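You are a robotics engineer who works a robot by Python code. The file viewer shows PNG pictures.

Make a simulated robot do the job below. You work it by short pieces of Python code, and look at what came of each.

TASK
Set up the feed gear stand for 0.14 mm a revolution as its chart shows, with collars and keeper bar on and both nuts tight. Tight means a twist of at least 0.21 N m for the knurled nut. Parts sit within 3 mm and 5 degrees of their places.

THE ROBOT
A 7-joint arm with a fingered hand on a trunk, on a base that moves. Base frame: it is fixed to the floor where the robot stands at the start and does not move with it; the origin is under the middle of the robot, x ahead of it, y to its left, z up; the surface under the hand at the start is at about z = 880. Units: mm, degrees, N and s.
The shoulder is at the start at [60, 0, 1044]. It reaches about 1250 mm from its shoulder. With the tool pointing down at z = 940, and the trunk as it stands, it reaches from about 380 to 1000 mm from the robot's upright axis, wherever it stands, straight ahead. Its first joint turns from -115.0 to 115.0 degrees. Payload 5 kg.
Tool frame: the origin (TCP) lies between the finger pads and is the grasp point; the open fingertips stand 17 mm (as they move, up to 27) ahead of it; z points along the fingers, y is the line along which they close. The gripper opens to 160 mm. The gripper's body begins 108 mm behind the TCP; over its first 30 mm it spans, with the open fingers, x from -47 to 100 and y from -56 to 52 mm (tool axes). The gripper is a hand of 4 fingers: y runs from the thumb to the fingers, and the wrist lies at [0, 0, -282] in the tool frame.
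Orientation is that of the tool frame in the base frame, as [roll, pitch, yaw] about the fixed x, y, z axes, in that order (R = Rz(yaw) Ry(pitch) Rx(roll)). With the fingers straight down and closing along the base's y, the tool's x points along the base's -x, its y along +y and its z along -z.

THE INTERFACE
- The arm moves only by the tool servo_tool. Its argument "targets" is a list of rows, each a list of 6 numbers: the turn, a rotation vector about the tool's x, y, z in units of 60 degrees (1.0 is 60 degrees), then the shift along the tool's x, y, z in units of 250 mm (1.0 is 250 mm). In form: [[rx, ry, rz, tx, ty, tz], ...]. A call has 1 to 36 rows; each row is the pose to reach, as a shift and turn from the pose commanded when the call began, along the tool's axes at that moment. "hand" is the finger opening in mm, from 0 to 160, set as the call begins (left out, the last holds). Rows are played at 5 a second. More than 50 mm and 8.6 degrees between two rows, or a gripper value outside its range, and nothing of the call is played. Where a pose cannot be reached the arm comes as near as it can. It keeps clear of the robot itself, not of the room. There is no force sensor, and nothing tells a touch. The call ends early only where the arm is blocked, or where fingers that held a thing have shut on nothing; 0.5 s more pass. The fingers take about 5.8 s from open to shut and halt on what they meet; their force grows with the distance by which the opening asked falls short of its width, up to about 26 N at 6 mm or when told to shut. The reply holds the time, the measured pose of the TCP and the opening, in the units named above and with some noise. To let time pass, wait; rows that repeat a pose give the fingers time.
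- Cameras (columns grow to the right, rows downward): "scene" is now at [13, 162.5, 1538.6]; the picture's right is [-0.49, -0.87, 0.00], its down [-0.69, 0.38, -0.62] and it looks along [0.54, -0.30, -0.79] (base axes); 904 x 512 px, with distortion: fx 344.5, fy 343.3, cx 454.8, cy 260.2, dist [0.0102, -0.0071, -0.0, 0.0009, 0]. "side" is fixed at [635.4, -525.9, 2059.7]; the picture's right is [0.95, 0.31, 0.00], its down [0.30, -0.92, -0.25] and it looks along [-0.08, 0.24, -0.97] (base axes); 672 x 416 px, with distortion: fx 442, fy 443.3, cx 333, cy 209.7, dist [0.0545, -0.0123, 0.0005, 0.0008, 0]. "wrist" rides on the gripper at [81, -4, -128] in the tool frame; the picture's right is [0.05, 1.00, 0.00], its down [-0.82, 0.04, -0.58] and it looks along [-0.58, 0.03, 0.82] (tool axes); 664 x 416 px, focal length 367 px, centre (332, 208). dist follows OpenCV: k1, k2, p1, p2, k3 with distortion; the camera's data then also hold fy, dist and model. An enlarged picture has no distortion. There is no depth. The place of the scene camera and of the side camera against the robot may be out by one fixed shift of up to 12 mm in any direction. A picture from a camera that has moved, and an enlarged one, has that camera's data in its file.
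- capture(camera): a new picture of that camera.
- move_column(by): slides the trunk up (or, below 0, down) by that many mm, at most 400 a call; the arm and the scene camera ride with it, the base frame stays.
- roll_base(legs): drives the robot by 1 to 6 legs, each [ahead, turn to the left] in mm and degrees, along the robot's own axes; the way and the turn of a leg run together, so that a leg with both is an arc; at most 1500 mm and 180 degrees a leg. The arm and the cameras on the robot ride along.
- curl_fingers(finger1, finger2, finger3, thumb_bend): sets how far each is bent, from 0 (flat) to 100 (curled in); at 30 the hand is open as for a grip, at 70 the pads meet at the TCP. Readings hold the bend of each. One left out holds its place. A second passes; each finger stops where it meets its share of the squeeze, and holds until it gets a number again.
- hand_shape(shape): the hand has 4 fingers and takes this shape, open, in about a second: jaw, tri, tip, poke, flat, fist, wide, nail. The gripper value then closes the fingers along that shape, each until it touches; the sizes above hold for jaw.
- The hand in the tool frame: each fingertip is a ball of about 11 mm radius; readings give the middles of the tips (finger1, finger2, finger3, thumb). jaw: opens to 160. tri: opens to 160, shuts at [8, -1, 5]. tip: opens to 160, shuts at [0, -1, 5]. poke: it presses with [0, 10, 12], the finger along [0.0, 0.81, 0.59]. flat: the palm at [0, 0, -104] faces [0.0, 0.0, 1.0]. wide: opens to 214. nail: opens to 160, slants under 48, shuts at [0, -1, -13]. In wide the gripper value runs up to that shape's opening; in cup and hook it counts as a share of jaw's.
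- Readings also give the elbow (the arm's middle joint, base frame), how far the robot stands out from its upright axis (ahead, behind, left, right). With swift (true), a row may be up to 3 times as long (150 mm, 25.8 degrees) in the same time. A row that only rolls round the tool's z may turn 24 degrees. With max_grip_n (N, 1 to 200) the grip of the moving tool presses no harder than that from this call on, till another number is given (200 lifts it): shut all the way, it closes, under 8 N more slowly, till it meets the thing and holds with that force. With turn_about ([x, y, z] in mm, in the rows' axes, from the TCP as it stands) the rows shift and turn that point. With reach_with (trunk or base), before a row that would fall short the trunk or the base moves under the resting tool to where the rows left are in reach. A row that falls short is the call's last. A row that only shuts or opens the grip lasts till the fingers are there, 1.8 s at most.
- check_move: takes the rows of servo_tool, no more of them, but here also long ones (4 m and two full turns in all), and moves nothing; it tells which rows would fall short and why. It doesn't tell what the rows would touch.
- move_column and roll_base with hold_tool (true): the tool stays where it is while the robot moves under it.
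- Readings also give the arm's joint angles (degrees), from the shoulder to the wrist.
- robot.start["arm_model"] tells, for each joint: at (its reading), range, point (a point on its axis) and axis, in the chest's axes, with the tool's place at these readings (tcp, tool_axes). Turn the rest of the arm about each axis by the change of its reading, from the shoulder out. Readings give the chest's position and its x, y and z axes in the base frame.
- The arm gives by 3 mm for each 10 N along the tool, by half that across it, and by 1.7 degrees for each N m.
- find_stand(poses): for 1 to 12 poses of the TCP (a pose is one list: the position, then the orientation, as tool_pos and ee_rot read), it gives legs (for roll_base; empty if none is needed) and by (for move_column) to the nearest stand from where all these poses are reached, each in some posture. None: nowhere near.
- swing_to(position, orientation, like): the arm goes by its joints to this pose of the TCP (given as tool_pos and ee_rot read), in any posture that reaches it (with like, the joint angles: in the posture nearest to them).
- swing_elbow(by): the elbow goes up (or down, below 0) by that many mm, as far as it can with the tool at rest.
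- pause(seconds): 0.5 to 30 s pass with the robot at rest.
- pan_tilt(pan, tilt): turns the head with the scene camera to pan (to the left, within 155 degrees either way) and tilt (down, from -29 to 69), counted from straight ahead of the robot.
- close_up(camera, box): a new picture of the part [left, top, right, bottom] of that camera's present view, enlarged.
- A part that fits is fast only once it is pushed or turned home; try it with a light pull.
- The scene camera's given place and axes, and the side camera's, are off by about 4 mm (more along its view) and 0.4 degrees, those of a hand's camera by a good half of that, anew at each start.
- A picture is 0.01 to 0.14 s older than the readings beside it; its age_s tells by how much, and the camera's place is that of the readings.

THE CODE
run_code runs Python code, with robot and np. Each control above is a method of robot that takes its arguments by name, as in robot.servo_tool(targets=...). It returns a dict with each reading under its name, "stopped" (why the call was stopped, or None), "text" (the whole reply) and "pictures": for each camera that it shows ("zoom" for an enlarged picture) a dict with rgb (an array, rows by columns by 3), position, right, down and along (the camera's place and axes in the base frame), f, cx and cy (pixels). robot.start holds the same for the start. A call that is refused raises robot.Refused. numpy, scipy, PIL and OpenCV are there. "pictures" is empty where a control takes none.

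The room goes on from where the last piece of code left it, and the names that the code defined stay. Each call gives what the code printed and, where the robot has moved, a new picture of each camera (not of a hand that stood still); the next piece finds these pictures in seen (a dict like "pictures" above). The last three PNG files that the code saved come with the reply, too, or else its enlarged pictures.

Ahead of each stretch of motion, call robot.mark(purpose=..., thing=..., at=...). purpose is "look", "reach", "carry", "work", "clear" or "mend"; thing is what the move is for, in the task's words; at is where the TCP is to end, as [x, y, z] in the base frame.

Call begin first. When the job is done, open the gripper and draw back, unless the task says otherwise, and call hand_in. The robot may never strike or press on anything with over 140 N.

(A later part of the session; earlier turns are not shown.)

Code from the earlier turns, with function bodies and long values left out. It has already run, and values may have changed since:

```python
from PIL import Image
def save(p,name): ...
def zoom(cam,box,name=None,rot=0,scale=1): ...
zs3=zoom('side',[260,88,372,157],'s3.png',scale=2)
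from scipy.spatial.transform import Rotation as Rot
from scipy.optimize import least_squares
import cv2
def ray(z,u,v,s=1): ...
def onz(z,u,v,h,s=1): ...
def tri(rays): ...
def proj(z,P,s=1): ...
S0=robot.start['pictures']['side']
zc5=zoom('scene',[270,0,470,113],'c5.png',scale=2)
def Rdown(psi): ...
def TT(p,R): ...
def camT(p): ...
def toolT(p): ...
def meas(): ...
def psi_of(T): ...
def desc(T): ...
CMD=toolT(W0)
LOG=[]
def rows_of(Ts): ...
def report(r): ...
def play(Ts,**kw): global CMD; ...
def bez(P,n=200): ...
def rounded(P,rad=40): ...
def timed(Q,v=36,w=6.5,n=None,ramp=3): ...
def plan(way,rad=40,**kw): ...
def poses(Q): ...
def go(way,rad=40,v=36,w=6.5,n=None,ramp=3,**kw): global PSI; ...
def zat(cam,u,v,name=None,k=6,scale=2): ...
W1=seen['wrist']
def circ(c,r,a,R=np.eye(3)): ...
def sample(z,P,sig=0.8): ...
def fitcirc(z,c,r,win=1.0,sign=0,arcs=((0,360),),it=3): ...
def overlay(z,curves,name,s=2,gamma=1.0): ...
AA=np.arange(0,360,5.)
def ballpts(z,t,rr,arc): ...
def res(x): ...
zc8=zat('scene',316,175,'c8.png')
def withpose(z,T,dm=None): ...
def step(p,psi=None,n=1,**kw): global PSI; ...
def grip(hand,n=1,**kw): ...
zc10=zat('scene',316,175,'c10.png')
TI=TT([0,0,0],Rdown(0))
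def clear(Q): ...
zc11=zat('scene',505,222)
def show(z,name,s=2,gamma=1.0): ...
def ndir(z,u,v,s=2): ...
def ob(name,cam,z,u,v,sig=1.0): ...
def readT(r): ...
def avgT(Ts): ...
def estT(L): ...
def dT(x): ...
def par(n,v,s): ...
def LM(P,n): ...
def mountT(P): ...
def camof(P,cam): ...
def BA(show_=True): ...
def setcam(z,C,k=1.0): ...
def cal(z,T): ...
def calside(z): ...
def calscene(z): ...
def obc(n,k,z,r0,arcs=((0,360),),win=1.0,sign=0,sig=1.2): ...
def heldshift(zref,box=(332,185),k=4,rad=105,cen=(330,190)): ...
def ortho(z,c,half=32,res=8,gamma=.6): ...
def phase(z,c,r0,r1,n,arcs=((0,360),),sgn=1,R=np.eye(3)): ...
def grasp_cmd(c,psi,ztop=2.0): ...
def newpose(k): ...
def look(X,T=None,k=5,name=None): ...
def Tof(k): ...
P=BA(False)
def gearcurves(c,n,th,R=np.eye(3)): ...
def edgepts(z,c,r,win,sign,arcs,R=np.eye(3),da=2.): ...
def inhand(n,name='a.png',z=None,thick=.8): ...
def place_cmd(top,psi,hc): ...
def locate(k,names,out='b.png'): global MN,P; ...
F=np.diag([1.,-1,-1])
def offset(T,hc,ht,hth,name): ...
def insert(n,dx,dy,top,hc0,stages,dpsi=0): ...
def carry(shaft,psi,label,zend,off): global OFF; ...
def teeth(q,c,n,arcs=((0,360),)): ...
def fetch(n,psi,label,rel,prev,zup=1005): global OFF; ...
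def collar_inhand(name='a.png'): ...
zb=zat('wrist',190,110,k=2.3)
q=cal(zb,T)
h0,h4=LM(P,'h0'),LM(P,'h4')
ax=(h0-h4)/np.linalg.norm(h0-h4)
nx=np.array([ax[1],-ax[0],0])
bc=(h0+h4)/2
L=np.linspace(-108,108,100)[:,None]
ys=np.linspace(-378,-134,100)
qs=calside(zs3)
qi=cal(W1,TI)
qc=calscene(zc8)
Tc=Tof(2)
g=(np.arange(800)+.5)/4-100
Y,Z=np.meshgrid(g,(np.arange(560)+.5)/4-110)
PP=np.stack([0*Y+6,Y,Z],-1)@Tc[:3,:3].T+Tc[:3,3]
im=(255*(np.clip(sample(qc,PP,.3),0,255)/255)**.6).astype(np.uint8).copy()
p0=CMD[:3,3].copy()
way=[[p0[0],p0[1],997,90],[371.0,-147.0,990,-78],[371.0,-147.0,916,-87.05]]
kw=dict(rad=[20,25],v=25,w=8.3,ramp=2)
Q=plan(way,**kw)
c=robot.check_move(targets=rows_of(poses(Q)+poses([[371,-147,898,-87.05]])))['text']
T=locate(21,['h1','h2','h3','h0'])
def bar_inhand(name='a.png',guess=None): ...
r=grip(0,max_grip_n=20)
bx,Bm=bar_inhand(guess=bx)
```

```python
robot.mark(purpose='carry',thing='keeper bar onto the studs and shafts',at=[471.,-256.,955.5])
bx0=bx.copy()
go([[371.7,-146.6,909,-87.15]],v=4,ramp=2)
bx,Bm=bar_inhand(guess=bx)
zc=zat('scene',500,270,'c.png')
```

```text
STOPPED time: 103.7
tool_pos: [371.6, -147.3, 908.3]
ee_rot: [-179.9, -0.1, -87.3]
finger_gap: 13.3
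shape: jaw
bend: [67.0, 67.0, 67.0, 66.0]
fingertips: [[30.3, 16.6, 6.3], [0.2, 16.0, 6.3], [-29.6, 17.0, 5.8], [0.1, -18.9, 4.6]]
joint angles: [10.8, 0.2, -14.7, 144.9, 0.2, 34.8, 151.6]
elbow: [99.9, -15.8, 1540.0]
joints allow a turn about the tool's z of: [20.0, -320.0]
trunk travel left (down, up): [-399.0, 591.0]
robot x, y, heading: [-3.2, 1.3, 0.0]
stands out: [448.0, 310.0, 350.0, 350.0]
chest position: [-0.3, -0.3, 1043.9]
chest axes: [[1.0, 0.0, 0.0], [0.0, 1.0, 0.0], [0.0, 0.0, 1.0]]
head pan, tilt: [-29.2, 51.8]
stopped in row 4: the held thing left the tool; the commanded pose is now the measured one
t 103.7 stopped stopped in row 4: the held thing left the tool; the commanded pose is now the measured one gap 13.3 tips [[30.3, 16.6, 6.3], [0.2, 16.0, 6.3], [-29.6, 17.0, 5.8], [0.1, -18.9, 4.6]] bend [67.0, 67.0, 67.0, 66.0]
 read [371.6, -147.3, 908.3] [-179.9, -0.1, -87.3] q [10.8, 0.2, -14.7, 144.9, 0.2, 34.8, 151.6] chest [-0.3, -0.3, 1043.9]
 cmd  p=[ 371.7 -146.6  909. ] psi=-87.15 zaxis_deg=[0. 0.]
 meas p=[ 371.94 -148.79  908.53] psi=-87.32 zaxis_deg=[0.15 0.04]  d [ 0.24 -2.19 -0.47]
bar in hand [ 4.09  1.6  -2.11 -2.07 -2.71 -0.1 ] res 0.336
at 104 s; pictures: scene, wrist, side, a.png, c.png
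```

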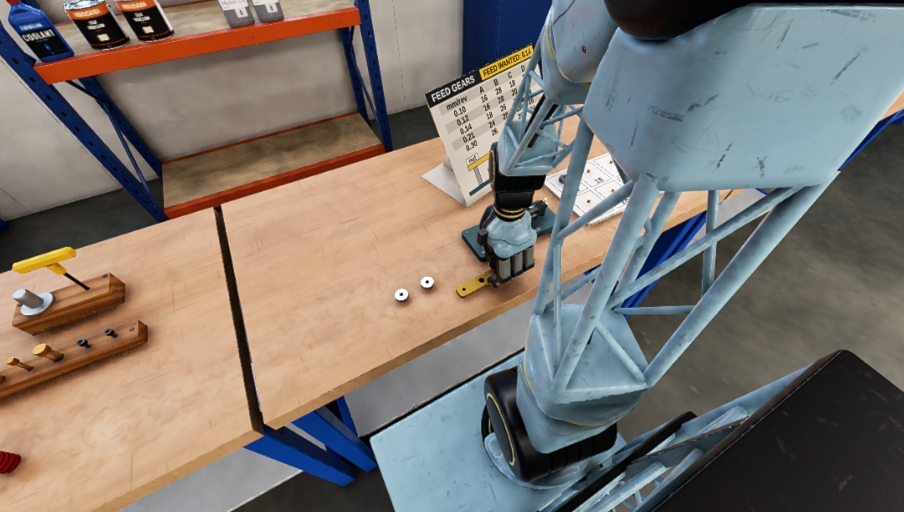

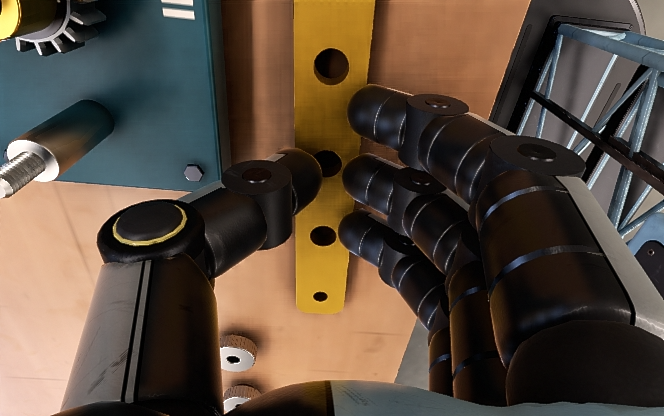

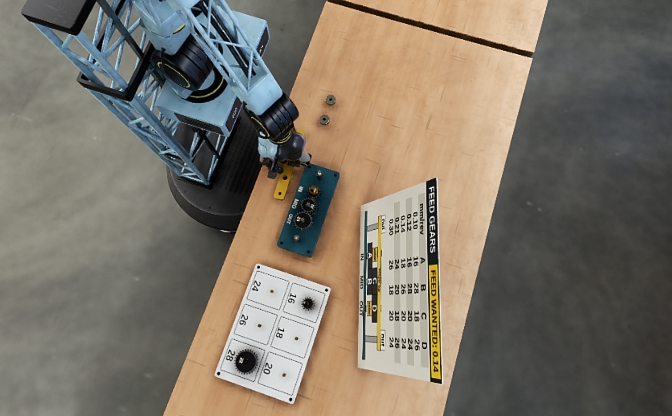

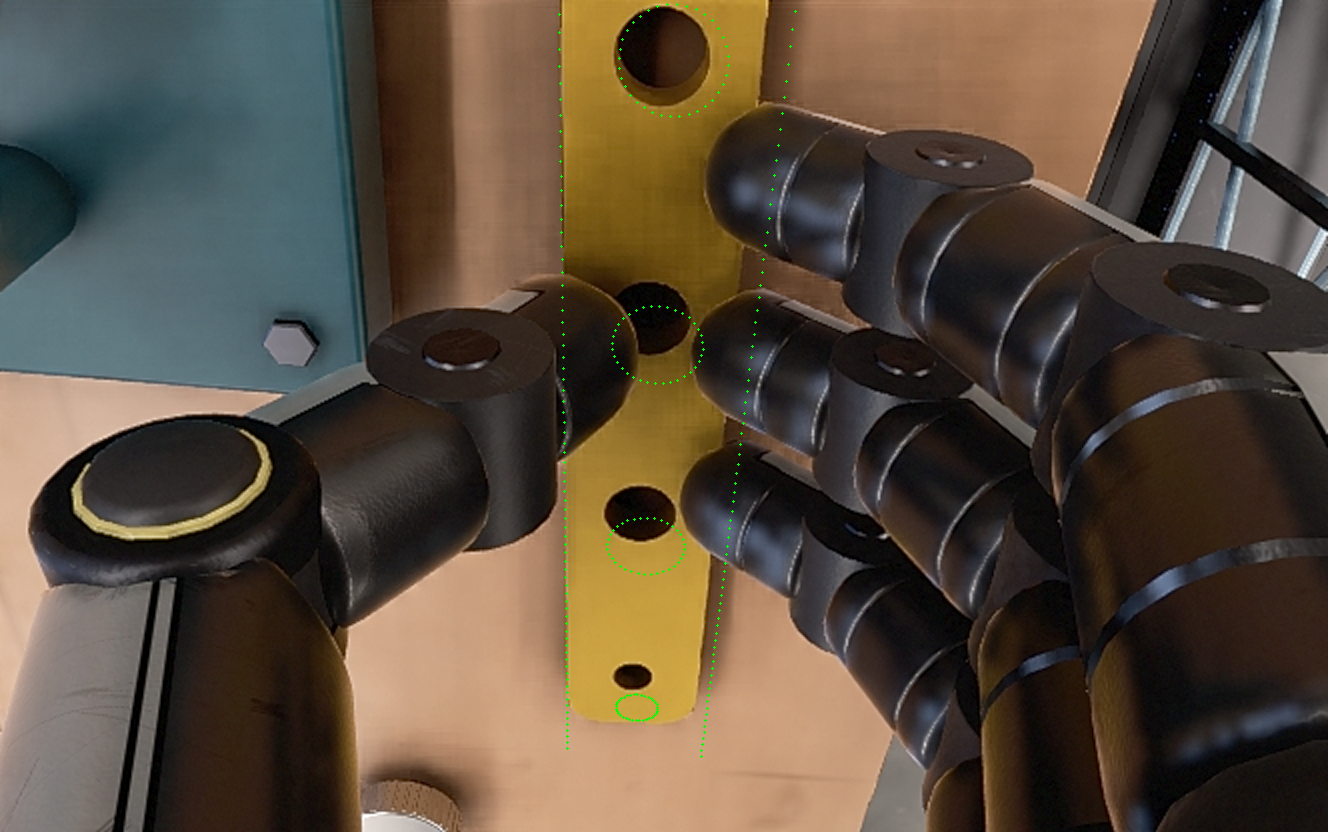

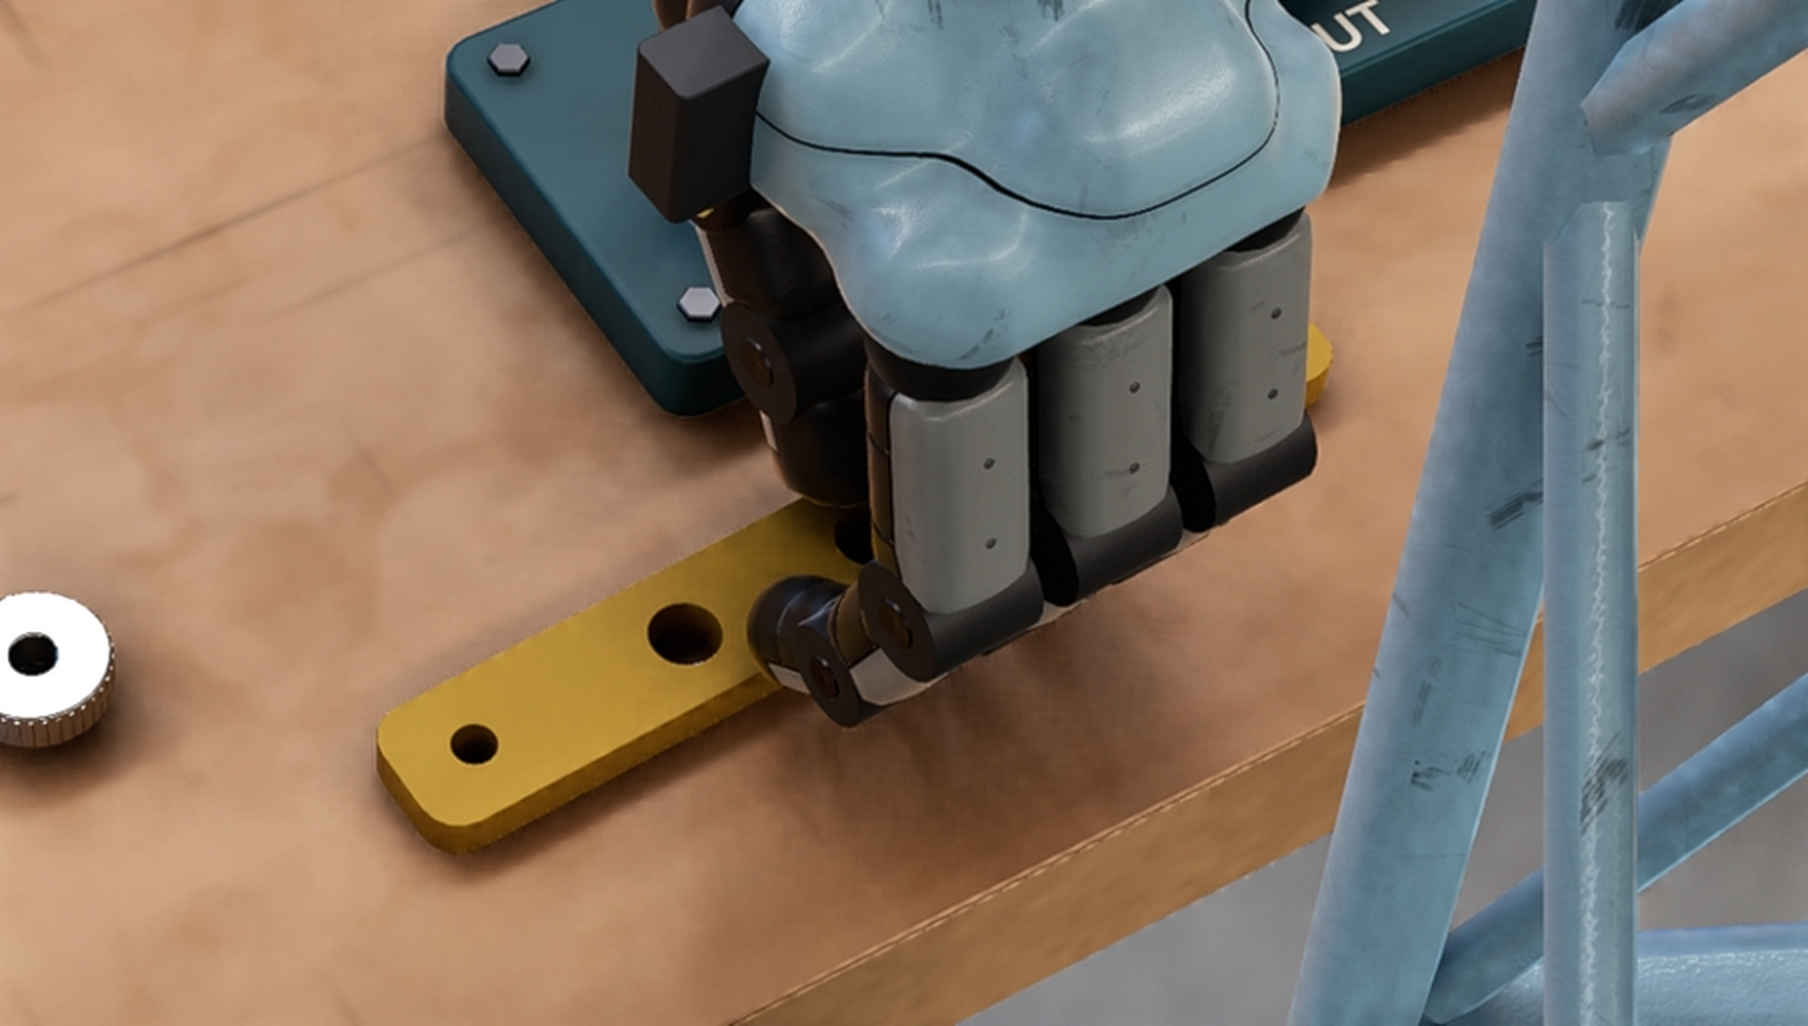

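```python
CMD=avgT([LOG[-1]['meas'],readT(LOG[-1]['r'])]); PSI=float(psi_of(CMD)); LOG[-1]['cmd']=CMD.copy(); print(desc(CMD))
bx,Bm=bar_inhand(guess=[0,1.7,-18.8,0,0,0])
def intool(z,T,uv,xp):
    o,d=ray(calscene(z),*uv,2); Ti=np.linalg.inv(T); o=(Ti@np.r_[o,1])[:3]; d=Ti[:3,:3]@d; return (o+d*(xp-o[0])/d[0]).round(1)
for w in (6,8,10): print(w,intool(zc11,Tof(7),(1308,216),w),intool(zc11,Tof(7),(1383,188),-w))
def crop(z,u,v,h=110,s=2,out=600):
    im=Image.fromarray((255*(z['rgb']/255.)**.5).astype(np.uint8)); return np.array(im.resize((out,out),Image.LANCZOS,box=((u-h)/s,(v-h)/s,(u+h)/s,(v+h)/s)))
Image.fromarray(np.concatenate([np.concatenate([crop(zc11,1330,140),crop(zc11,1190,112),crop(zc10,975,620)],1),np.concatenate([crop(zc10,810,590),crop(zc5,1310,660),crop(zc5,570,900)],1)],0)).save('b.png')
```

```text
p=[ 371.77 -148.04  908.42] psi=-87.31 zaxis_deg=[ 0.13 -0.03]
bar in hand [ -0.11   2.84 -18.7    0.34  -0.11   0.06] res 0.067
6 [  6.  -26.3  18.4] [ -6.  -32.2  12. ]
8 [  8.  -28.2  16.1] [ -8.  -30.4  14.2]
10 [ 10.  -30.   13.8] [-10.  -28.6  16.4]
at 104 s; pictures: a.png, b.png
```

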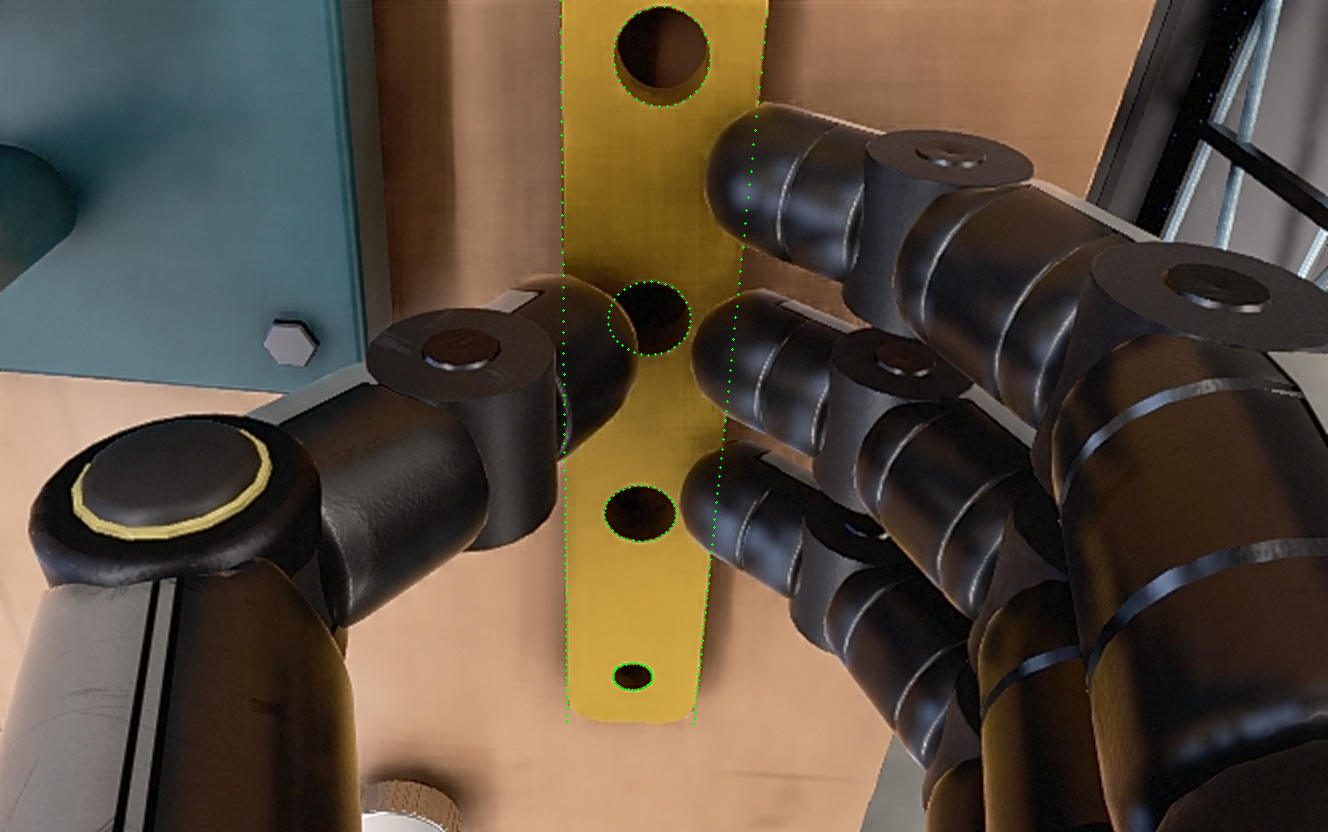

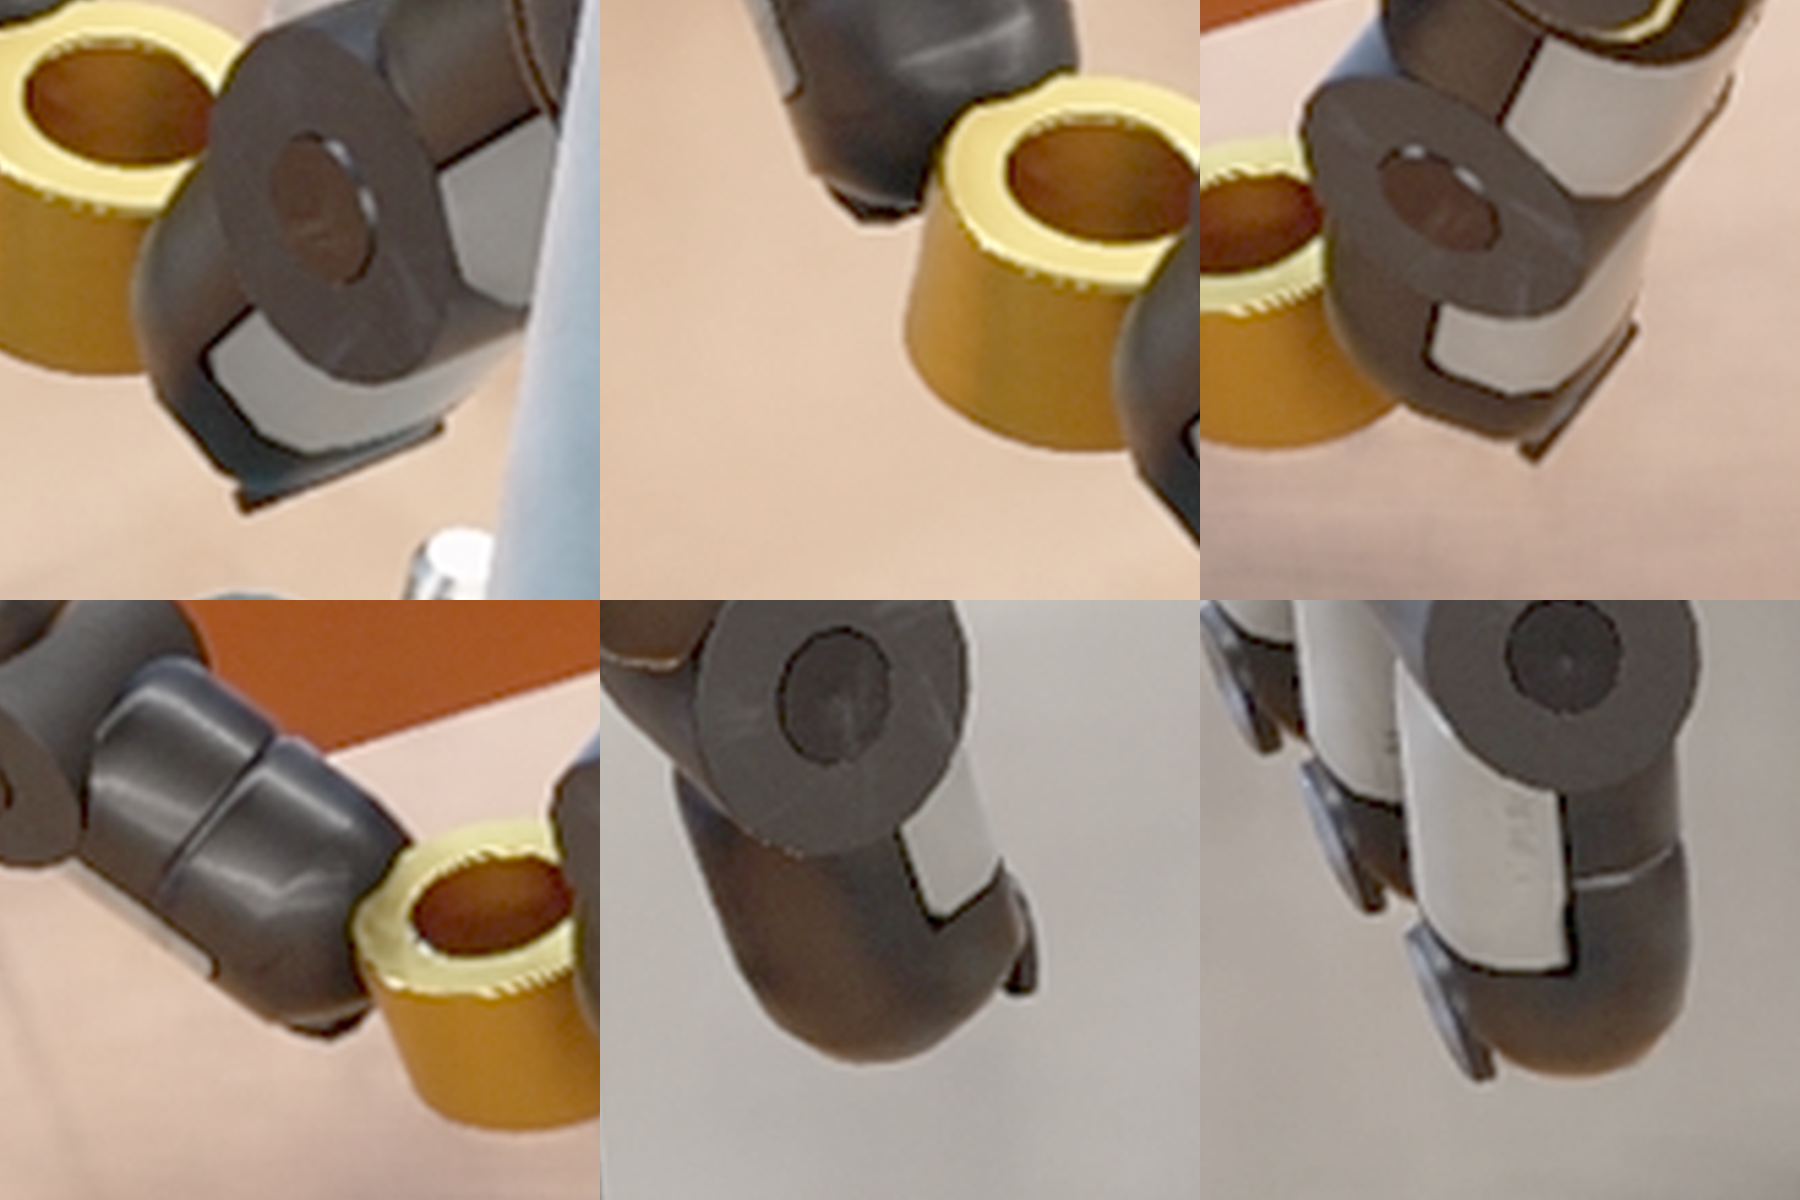

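```python
Bw=CMD@TT([0,0,0],F)@Bm; print(Bw[:3,3],np.degrees(np.arctan2(Bw[1,0],Bw[0,0])))
for p in ([373,-107,878,-87],[385,-107,878,-89],[392,-107,878,-90],[355,-147,878,-87],[373,-107,897,-87]):
    print(p,robot.check_move(targets=rows_of(poses([p])))['text'].split('\nfingertips')[0])
qs=calside(zoom('side',[150,0,290,140],'a.png',scale=2))
for h in (880,940): print(onz(calside(S0),267,20,h),onz(calside(S0),229,133,h))
```

```text
[ 374.65 -147.82  889.72] -87.24988562620058
[373, -107, 878, -87] would fall short: row 1 (row 1: joint 4 at its end (1 is at the shoulder); short by 18.0 mm and 0.0 degrees; the last pose is in reach with the trunk moved by -50.0 mm; with reach_with the robot looks for a place from which the rows are in reach)
[385, -107, 878, -89] every row is in reach
[392, -107, 878, -90] every row is in reach
[355, -147, 878, -87] would fall short: row 1 (row 1: joint 4 at its end (1 is at the shoulder); short by 13.0 mm and 0.0 degrees; the last pose is in reach with the trunk moved by -50.0 mm; with reach_with the robot looks for a place from which the rows are in reach)
[373, -107, 897, -87] every row is in reach
[145.98 279.94 880.  ] [ 174.55 -111.2   880.  ]
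[170.61 239.43 940.  ] [ 197.73 -131.92  940.  ]
at 104 s; pictures: scene, wrist, side, a.png
```

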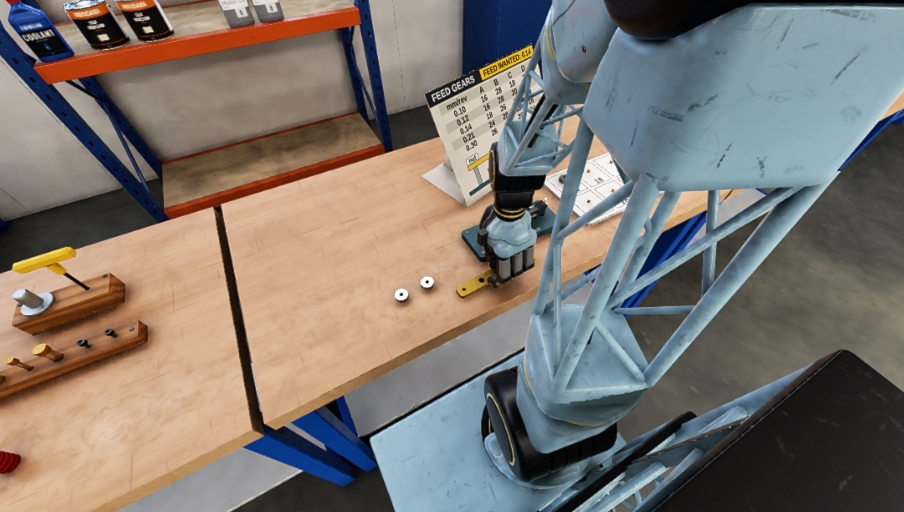

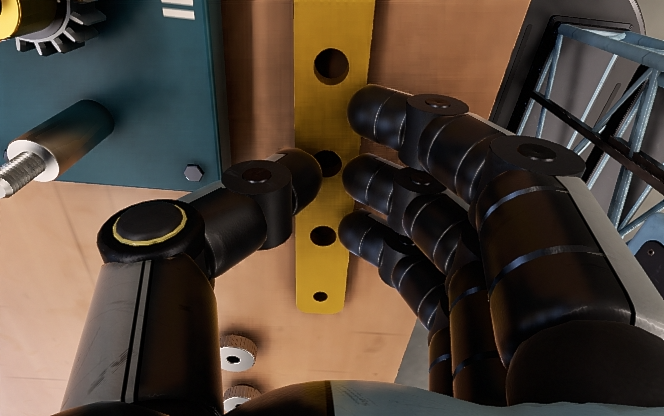

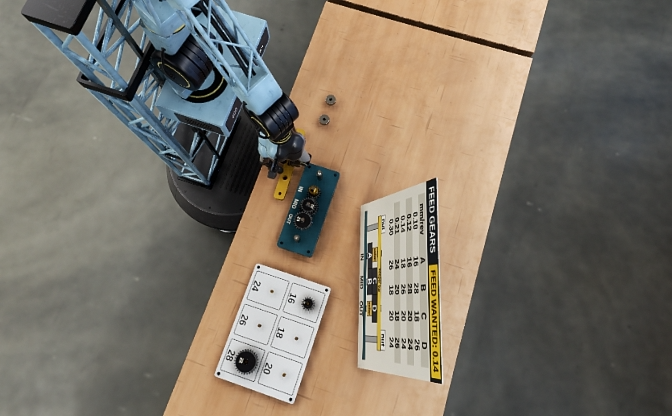

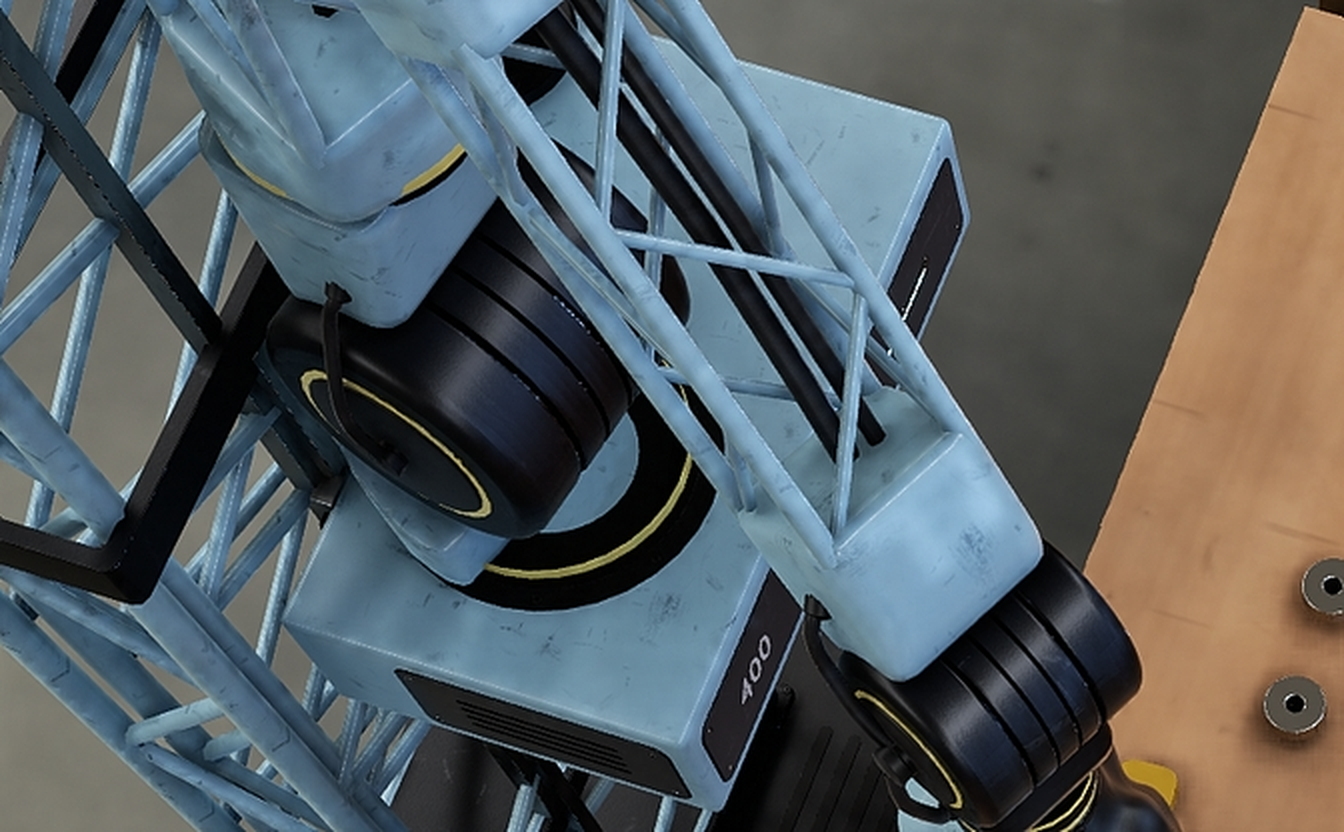

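```python
robot.mark(purpose='mend',thing='keeper bar, slid clear of the stand after it slipped from the fingers',at=[389.,-76.,898.5])
go([[374.0,-135,911,-87.25],[373.1,-115.8,911,-87.25],[373.1,-115.8,898.6,-87.25]],rad=[5,6],v=9,ramp=2,hand=38)
r=grip(0,max_grip_n=8)
if 20<r['finger_gap']<33:
    r=go([[389,-76,898.6,-90]],v=9,ramp=2)
    if not r['stopped']:
        grip(38)
        go([[389,-80,914,-90],[389,-108,916,-90]],rad=8,v=14,ramp=2)
zs=zat('side',300,150,'c.png',k=4)
```

```text
t 105.7 stopped None gap 37.9 tips [[30.1, 29.1, 5.1], [0.1, 28.2, 5.6], [-29.2, 29.4, 6.3], [-0.1, -33.3, 4.1]] bend [61.0, 61.0, 61.0, 60.0]
 read [373.6, -116.4, 898.8] [-179.9, -0.1, -87.3] q [8.3, 0.2, -12.0, 146.7, 0.2, 32.9, 156.9] chest [-0.3, -0.3, 1043.9]
 cmd  p=[ 373.1 -115.8  898.6] psi=-87.25 zaxis_deg=[0. 0.]
 meas p=[ 374.28 -115.51  899.4 ] psi=-87.32 zaxis_deg=[ 0.12 -0.06]  d [1.18 0.29 0.8 ]
t 107.2 stopped None gap 23.9 tips [[30.4, 22.7, 6.8], [-0.1, 21.8, 7.0], [-29.5, 21.8, 6.2], [0.3, -25.5, 4.2]] bend [64.0, 64.0, 64.0, 64.0]
 read [373.1, -116.3, 899.9] [-179.8, -0.1, -87.4] q [8.3, 0.1, -12.0, 146.7, 0.2, 33.0, 156.9] chest [-0.3, -0.3, 1043.9]
 cmd  p=[ 373.1 -115.8  898.6] psi=-87.25 zaxis_deg=[0. 0.]
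 meas p=[ 374.28 -116.1   899.66] psi=-87.33 zaxis_deg=[ 0.2  -0.01]  d [ 1.18 -0.3   1.06]
t 108.8 stopped None gap 24.0 tips [[30.3, 22.0, 6.3], [-0.1, 21.8, 7.0], [-28.9, 22.4, 5.8], [0.3, -25.5, 4.2]] bend [64.0, 64.0, 64.0, 64.0]
 read [389.6, -75.6, 900.4] [-179.9, -0.2, -89.6] q [4.5, 0.6, -8.4, 146.1, -0.2, 33.1, 166.8] chest [-0.4, -0.3, 1043.9]
 cmd  p=[389.  -76.  898.6] psi=-90.00 zaxis_deg=[0. 0.]
 meas p=[391.19 -76.23 900.28] psi=-89.53 zaxis_deg=[ 0.12 -0.22]  d [ 2.19 -0.23  1.68]
t 110.2 stopped None gap 38.8 tips [[29.6, 28.6, 7.2], [0.1, 31.0, 6.9], [-29.7, 29.1, 6.3], [0.0, -32.4, 3.7]] bend [61.0, 60.0, 61.0, 60.0]
 read [389.8, -75.9, 899.5] [-179.9, -0.2, -90.1] q [4.5, 0.7, -8.4, 146.1, -0.1, 33.0, 167.2] chest [-0.3, -0.3, 1043.9]
 cmd  p=[389.  -76.  898.6] psi=-90.00 zaxis_deg=[0. 0.]
 meas p=[389.91 -76.71 899.7 ] psi=-90.03 zaxis_deg=[ 0.12 -0.14]  d [ 0.91 -0.71  1.1 ]
t 111.6 stopped None gap 37.8 tips [[29.6, 28.6, 7.2], [-0.5, 29.7, 5.7], [-29.7, 29.1, 6.3], [0.6, -32.4, 3.4]] bend [61.0, 61.0, 61.0, 61.0]
 read [391.1, -107.9, 914.7] [-179.9, -0.2, -90.1] q [7.0, -0.3, -11.0, 144.3, -0.3, 35.9, 162.4] chest [-0.2, -0.3, 1043.9]
 cmd  p=[ 389. -108.  916.] psi=-90.00 zaxis_deg=[0. 0.]
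 meas p=[ 391.41 -108.13  915.68] psi=-90.11 zaxis_deg=[ 0.15 -0.15]  d [ 2.41 -0.13 -0.32]
at 112 s; pictures: scene, wrist, side, c.png
```

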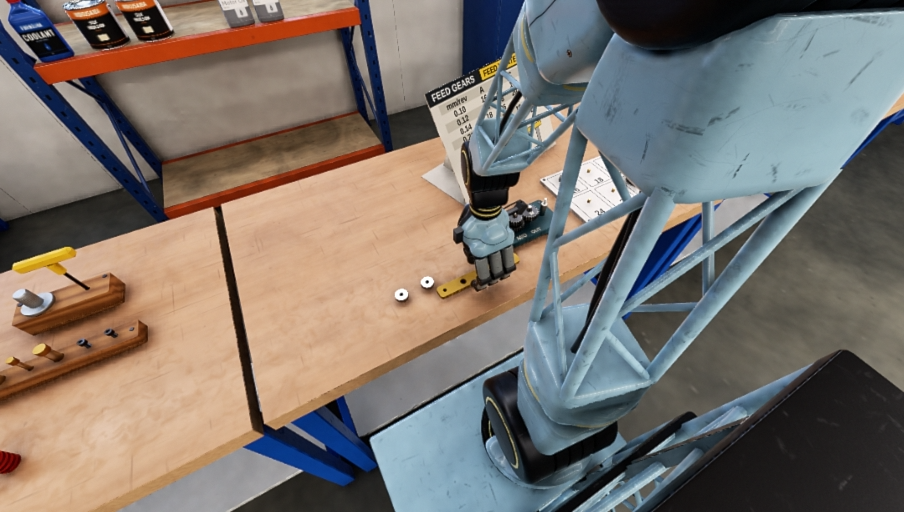

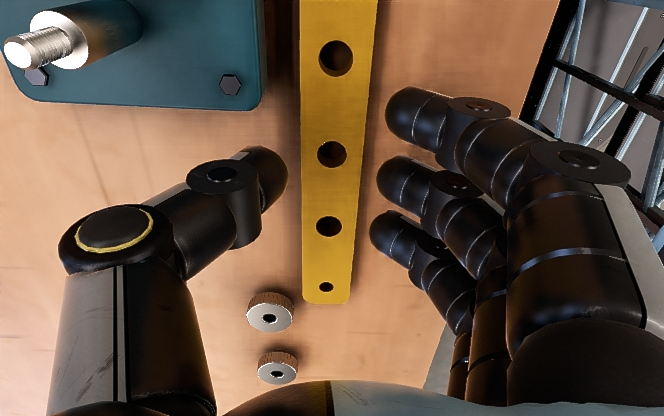

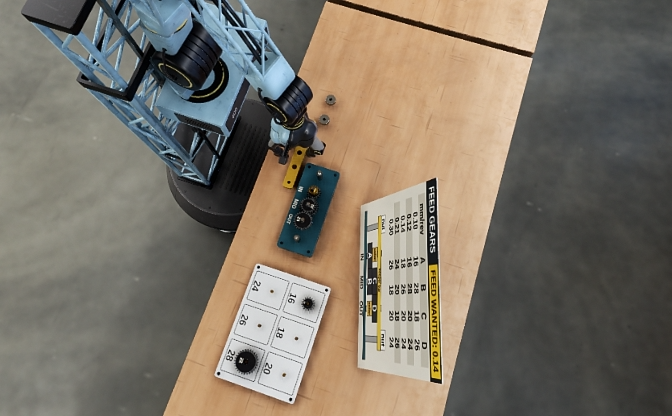

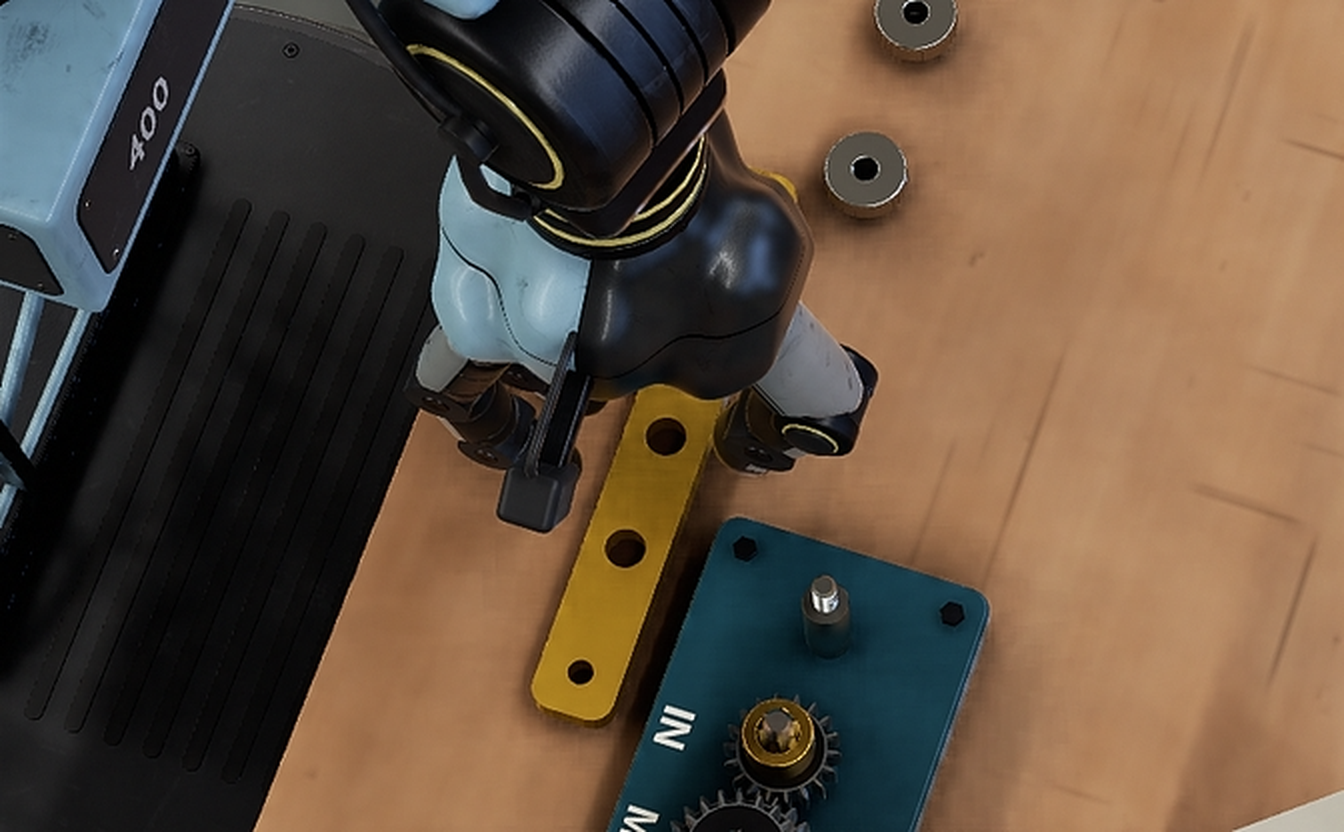

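```python
bx,Bm=bar_inhand(guess=[1,0,-25.7,0,0,0])
Te=estT(LOG[-1]); print(desc(Te),(Te@TT([0,0,0],F)@Bm)[:3,3])
for n in ('nut1','nut2'):
    z=look(LM(P,n),Te,k=6); print(n,LM(P,n),fitcirc(cal(z,Te),LM(P,n),14.4,win=1.5,sign=-1))
robot.mark(purpose='mend',thing='keeper bar, gripped anew with the nails',at=[390.,-109.,882.])
r=robot.hand_shape(shape='nail'); report(r)
p=CMD[:3,3]+CMD[:3,:3]@F@np.array([bx[0],bx[1]-.5,0])
r=go([[p[0],p[1],906,PSI+bx[5]]],n=20,hand=41)
za=zat('wrist',332,200,'b.png',k=2); zc=zat('scene',485,275,'c.png')
```

```text
bar in hand [  1.37   0.43 -25.84   0.83   0.26   0.73] res 0.056
p=[ 390.5  -108.01  915.46] psi=-90.07 zaxis_deg=[ 0.08 -0.12] [ 390.97 -109.43  889.62]
nut1 [426.02   9.48 894.97] (array([425.87,   7.93, 894.97]), 14.556, 0.114)
nut2 [423.45  74.12 894.97] (array([423.3 ,  72.35, 894.97]), 14.537, 0.09)
t 112.5 stopped None gap 160.0 tips [[30.1, 120.4, -11.1], [0.5, 89.5, 7.1], [-29.8, 120.3, -10.3], [0.4, -90.0, 4.7]] bend [6.0, 30.0, 6.0, 31.0]
 read [390.9, -107.7, 914.8] [-179.9, -0.2, -90.1] q [7.0, -0.3, -10.9, 144.3, -0.4, 35.9, 162.5] chest [-0.3, -0.3, 1043.9]
 cmd  p=[ 389. -108.  916.] psi=-90.00 zaxis_deg=[0. 0.]
 meas p=[ 391.25 -107.87  915.69] psi=-90.10 zaxis_deg=[ 0.14 -0.21]  d [ 2.25  0.13 -0.31]
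t 119.3 stopped None gap 40.3 tips [[29.9, 125.5, -15.1], [-0.1, 30.7, -11.8], [-29.6, 123.2, -13.3], [-0.1, -33.2, -13.8]] bend [1.0, 64.0, 2.0, 50.0]
 read [389.6, -109.1, 907.3] [-179.9, -0.1, -89.6] q [7.2, 0.6, -11.1, 144.8, -0.1, 34.4, 161.3] chest [-0.3, -0.3, 1043.9]
 cmd  p=[ 388.93 -109.37  906.  ] psi=-89.27 zaxis_deg=[0. 0.]
 meas p=[ 388.71 -110.28  906.67] psi=-89.53 zaxis_deg=[ 0.12 -0.15]  d [-0.22 -0.91  0.67]
at 119 s; pictures: scene, wrist, side, a.png, b.png, c.png
```

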